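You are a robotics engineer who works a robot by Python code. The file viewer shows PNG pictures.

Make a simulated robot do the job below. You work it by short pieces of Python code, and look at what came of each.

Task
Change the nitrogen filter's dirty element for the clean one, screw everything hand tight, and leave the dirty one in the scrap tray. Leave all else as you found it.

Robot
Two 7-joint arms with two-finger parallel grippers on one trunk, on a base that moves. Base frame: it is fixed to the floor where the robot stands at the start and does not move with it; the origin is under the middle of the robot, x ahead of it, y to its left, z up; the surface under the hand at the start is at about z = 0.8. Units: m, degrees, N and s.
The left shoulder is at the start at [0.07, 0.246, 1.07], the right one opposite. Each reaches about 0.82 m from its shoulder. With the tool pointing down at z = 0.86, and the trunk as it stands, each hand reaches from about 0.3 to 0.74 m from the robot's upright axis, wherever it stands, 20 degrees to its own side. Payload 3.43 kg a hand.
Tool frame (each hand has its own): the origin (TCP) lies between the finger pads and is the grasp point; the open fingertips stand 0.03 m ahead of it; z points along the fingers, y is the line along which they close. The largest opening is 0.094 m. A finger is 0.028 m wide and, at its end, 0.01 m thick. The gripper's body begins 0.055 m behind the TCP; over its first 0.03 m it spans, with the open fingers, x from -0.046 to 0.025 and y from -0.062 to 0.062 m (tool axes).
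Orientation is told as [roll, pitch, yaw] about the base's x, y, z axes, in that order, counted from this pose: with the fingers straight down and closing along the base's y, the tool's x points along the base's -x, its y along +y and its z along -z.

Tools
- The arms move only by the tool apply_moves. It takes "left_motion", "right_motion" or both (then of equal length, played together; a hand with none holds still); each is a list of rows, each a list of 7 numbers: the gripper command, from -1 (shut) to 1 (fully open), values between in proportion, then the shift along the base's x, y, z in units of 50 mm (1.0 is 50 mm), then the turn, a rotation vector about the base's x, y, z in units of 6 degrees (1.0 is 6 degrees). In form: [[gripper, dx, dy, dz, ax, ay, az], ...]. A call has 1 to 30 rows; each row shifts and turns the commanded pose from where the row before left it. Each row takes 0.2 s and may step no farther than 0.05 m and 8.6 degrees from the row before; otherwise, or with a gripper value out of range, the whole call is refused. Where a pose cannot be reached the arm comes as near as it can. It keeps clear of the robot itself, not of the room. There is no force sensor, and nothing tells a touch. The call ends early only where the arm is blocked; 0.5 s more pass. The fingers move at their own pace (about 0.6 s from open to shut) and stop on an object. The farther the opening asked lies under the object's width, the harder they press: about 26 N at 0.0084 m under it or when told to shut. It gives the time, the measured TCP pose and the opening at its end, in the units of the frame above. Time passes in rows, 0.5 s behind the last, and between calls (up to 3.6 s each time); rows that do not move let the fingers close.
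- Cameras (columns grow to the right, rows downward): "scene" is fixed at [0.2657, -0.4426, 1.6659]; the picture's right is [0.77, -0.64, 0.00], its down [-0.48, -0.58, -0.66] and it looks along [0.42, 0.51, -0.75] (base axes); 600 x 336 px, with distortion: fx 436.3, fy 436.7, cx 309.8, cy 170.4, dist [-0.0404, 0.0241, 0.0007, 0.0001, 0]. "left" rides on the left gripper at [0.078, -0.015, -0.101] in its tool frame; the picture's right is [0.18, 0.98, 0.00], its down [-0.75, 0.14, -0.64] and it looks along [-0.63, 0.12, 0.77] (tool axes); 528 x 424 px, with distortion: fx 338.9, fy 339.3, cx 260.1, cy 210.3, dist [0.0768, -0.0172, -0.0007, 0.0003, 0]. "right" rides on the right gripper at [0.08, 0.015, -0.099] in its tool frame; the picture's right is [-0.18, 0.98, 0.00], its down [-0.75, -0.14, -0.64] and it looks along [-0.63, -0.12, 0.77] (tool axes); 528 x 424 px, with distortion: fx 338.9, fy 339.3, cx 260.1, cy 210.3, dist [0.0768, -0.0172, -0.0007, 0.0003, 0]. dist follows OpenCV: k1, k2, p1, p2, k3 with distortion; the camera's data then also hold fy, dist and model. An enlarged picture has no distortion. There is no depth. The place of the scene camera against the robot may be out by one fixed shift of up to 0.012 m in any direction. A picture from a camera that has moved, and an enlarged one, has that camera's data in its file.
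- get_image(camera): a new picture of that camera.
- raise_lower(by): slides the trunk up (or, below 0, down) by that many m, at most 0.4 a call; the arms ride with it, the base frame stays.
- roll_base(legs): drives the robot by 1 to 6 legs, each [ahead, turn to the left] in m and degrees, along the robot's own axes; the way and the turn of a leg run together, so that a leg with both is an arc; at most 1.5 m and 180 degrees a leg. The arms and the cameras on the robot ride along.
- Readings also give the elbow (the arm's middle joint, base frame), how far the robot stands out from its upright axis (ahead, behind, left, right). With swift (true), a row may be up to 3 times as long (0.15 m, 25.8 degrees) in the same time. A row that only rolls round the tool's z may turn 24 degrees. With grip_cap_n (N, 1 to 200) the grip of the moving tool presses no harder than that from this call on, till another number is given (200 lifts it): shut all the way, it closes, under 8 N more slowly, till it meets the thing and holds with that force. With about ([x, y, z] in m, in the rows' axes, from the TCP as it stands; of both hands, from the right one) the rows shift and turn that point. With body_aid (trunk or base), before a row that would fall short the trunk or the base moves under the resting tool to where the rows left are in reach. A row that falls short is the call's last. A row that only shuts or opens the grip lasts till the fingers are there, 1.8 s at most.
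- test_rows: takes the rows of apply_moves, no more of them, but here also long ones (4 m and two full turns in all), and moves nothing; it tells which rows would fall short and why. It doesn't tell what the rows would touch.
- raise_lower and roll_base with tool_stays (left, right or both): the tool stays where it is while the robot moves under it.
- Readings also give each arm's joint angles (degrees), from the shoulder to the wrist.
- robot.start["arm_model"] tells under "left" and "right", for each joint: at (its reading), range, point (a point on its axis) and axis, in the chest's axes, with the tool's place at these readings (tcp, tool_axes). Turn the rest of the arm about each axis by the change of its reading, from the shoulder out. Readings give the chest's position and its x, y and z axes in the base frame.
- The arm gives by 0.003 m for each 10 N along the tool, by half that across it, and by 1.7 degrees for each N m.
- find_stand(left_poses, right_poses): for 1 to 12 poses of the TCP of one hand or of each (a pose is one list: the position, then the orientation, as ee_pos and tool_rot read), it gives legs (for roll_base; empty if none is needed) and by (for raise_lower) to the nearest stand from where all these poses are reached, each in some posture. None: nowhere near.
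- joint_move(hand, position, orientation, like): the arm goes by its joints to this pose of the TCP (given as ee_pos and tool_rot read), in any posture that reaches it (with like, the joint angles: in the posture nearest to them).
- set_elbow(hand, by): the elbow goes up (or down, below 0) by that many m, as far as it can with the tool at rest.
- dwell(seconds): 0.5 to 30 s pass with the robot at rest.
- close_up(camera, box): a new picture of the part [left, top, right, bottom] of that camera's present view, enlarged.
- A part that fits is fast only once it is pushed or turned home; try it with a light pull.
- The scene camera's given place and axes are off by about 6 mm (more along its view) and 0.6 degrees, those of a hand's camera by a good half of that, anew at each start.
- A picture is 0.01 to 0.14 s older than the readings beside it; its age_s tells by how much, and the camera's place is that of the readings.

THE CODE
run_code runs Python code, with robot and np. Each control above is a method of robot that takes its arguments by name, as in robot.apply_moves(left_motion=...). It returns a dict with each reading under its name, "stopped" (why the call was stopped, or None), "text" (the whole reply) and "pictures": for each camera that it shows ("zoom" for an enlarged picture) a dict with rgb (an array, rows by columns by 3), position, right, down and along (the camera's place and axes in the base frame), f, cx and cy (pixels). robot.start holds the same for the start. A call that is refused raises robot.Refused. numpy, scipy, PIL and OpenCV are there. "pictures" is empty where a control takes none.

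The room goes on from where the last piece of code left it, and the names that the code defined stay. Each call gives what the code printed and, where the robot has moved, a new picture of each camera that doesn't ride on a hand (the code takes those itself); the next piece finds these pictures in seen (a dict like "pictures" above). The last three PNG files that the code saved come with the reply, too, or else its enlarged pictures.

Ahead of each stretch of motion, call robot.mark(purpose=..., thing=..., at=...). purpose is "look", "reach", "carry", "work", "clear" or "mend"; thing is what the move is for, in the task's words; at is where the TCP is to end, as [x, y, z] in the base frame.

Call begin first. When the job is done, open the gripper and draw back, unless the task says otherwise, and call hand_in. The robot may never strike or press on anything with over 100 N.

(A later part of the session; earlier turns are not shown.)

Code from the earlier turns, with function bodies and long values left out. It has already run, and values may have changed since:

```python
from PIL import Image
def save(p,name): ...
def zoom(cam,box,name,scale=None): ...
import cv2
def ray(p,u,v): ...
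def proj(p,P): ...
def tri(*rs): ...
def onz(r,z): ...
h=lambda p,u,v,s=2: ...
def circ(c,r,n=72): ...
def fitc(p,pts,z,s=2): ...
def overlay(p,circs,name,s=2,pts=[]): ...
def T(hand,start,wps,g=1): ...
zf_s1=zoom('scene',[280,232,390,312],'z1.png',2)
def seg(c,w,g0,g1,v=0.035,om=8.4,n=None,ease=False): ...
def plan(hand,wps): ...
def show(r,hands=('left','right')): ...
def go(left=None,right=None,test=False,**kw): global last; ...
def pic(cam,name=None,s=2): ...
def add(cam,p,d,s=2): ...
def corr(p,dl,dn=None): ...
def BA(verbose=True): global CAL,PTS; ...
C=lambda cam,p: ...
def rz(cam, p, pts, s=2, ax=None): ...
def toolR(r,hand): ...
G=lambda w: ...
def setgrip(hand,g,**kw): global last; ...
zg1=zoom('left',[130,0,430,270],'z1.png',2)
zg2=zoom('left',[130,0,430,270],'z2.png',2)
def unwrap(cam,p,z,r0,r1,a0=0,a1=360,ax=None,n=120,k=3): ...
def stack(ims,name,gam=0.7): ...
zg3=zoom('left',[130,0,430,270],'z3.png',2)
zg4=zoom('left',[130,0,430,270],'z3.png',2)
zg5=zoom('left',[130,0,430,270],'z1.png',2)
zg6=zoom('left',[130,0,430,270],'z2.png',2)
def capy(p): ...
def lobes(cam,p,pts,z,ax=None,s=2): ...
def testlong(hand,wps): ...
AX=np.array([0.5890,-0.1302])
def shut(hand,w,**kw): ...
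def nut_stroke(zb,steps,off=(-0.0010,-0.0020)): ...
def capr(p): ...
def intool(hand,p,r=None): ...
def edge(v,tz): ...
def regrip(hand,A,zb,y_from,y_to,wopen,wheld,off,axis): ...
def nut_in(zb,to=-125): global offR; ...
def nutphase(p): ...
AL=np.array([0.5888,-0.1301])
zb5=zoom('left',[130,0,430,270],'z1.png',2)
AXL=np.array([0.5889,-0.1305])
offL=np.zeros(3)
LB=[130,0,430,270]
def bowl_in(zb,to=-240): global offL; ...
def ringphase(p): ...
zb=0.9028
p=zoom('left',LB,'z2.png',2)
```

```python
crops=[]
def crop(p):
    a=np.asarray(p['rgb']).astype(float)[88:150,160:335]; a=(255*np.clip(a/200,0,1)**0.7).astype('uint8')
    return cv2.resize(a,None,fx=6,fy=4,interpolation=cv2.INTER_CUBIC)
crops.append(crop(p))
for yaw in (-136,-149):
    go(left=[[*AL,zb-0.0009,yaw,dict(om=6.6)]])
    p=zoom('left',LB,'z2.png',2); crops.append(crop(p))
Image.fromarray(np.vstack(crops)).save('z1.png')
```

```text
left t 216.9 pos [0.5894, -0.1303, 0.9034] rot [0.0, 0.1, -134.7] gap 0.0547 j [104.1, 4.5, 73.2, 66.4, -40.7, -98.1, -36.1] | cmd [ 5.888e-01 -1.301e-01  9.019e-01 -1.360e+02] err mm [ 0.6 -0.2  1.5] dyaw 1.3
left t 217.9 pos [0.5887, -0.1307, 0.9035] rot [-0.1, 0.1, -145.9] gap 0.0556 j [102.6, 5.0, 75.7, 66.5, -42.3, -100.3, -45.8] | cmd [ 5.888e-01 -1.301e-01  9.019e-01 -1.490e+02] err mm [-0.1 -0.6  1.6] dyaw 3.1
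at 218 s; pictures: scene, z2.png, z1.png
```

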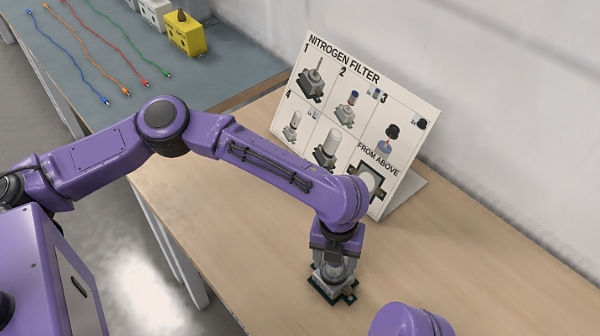

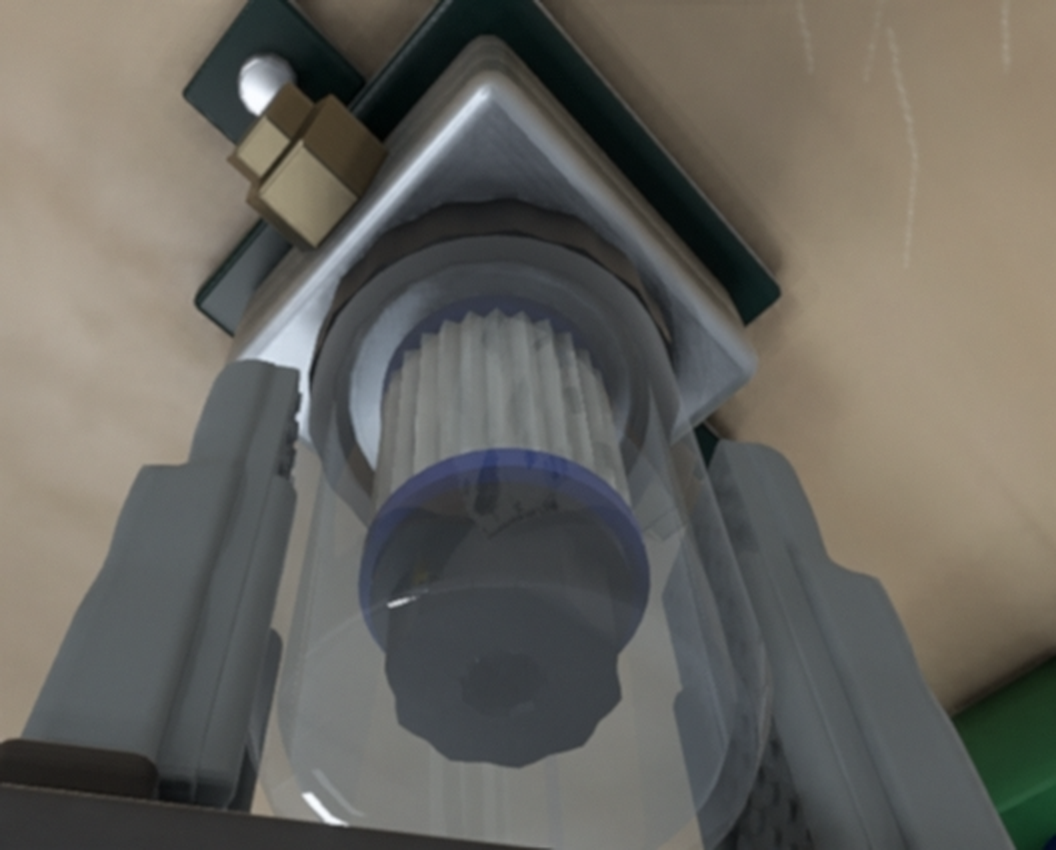

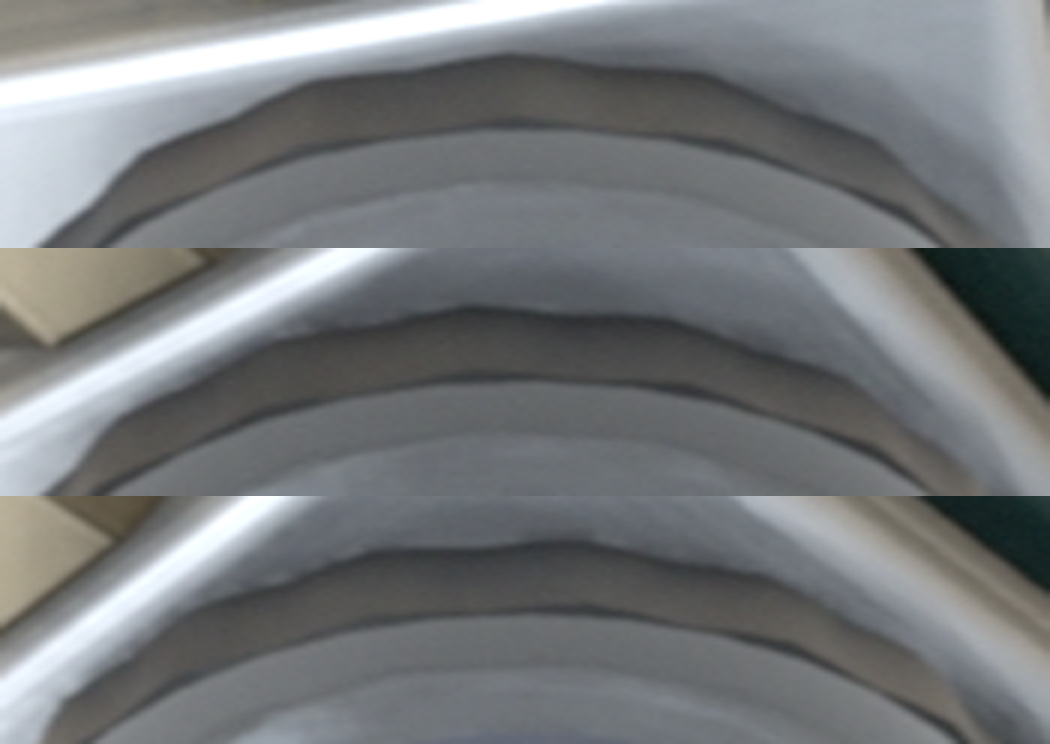

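```python
robot.mark(purpose='clear',thing='filter bowl',at=[0.52,0.10,1.06])
W=[[*AL,0.903,-146.5,dict(n=1,g=G(0.075))],[*AL,0.903,-146.5,dict(n=1)],[*AL,0.975,-146.5,dict(n=3,g=1)],[0.58,-0.10,1.01,-138,dict(n=1)],[0.52,0.10,1.06,-80,dict(n=7)]]
t=robot.test_rows(left_motion=[[float(x) for x in r] for r in plan('left',W)[0]])['text']; print(t)
if 'every row' in t:
    go(left=W)
    zend=zoom('scene',[280,232,390,312],'z1.png',2)
    stack([unwrap('scene',q,0.836,0.024,0.034,-220,-40,k=6) for q in (zf_s1,zend)],'z2.png')
    pic('right','r.png')
    print(np.abs(np.asarray(zend['rgb']).astype(float)-np.asarray(zf_s1['rgb']))[20:60,240:360].mean())
```

```text
every row is in reach
left t 221.1 pos [0.5196, 0.0986, 1.0605] rot [0.1, -0.1, -80.3] gap 0.0937 j [141.4, 45.6, 60.0, 107.4, -19.9, -109.5, 17.6] | cmd [  0.52   0.1    1.06 -80.  ] err mm [-0.4 -1.4  0.5] dyaw -0.3
1.8931944444444444
at 221 s; pictures: scene, z1.png, z2.png, r.png
```

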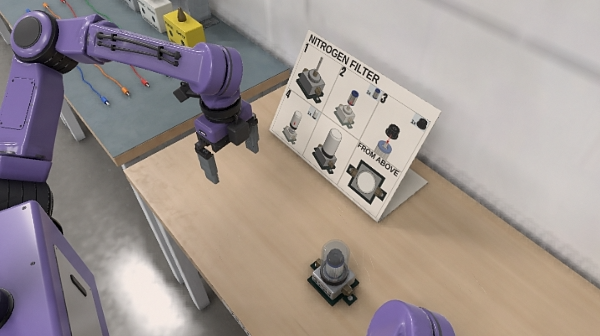

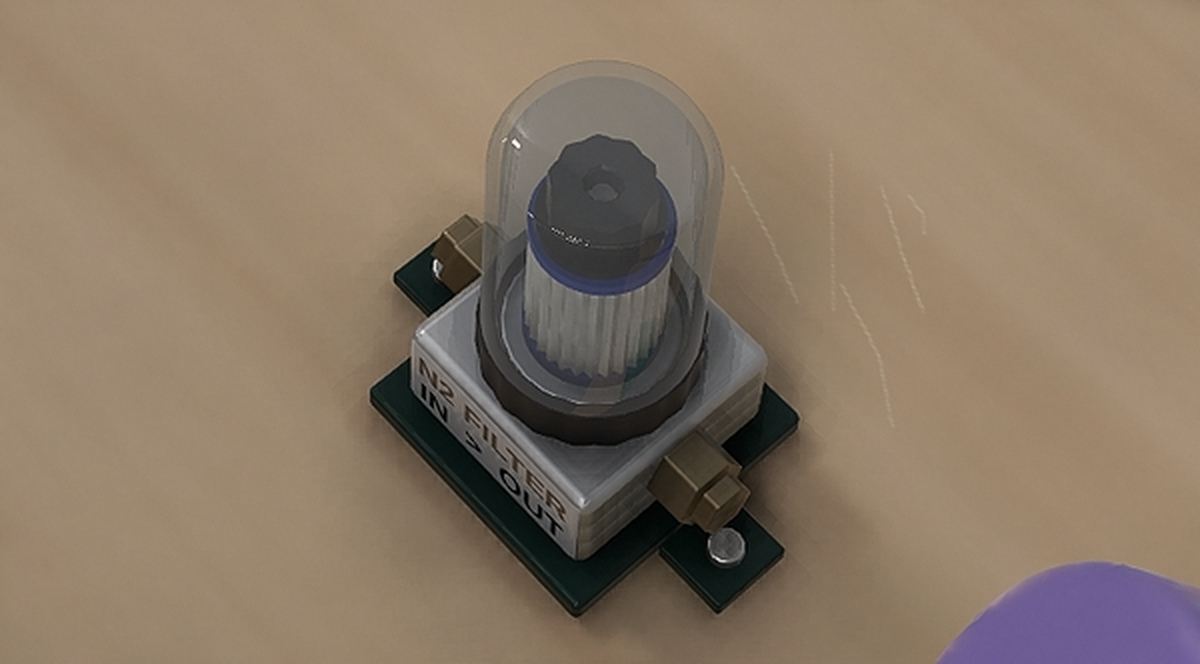

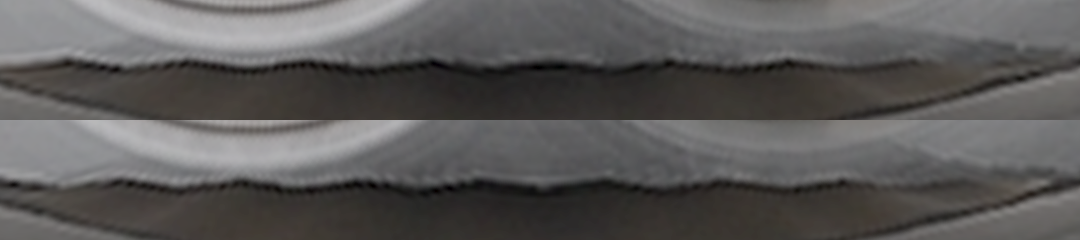

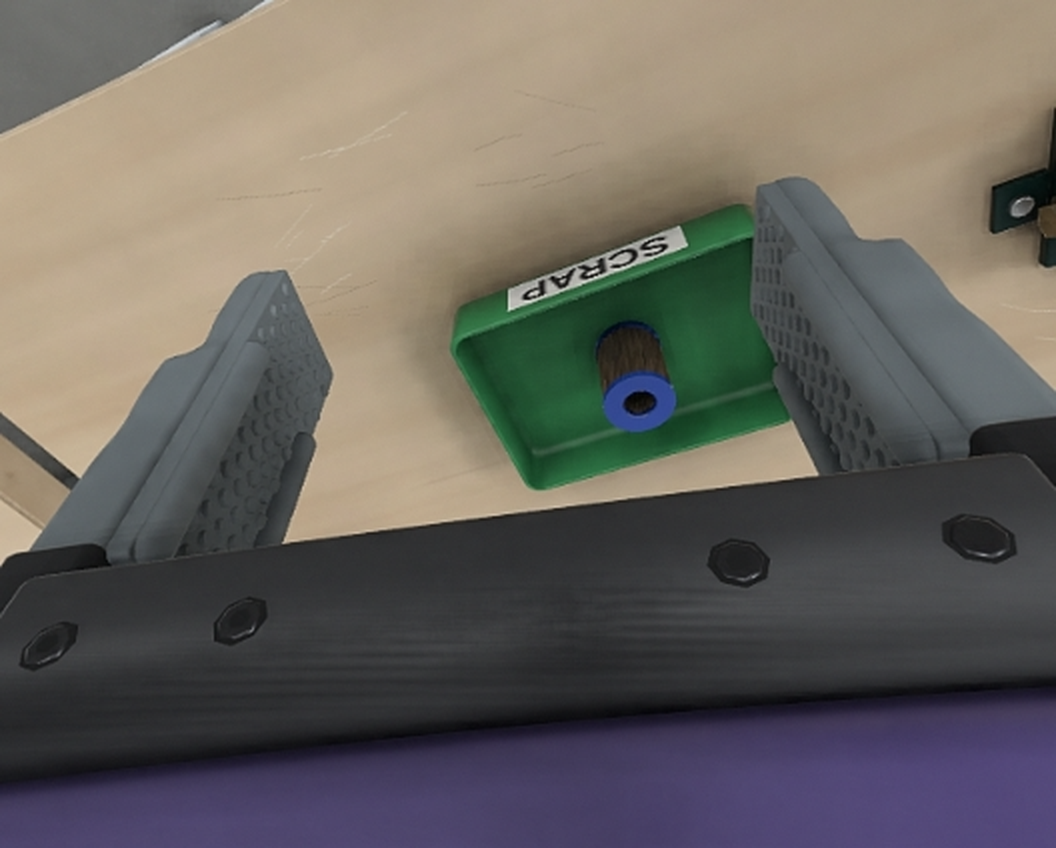

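Request:
hand_in()

```text
Handed in.
```

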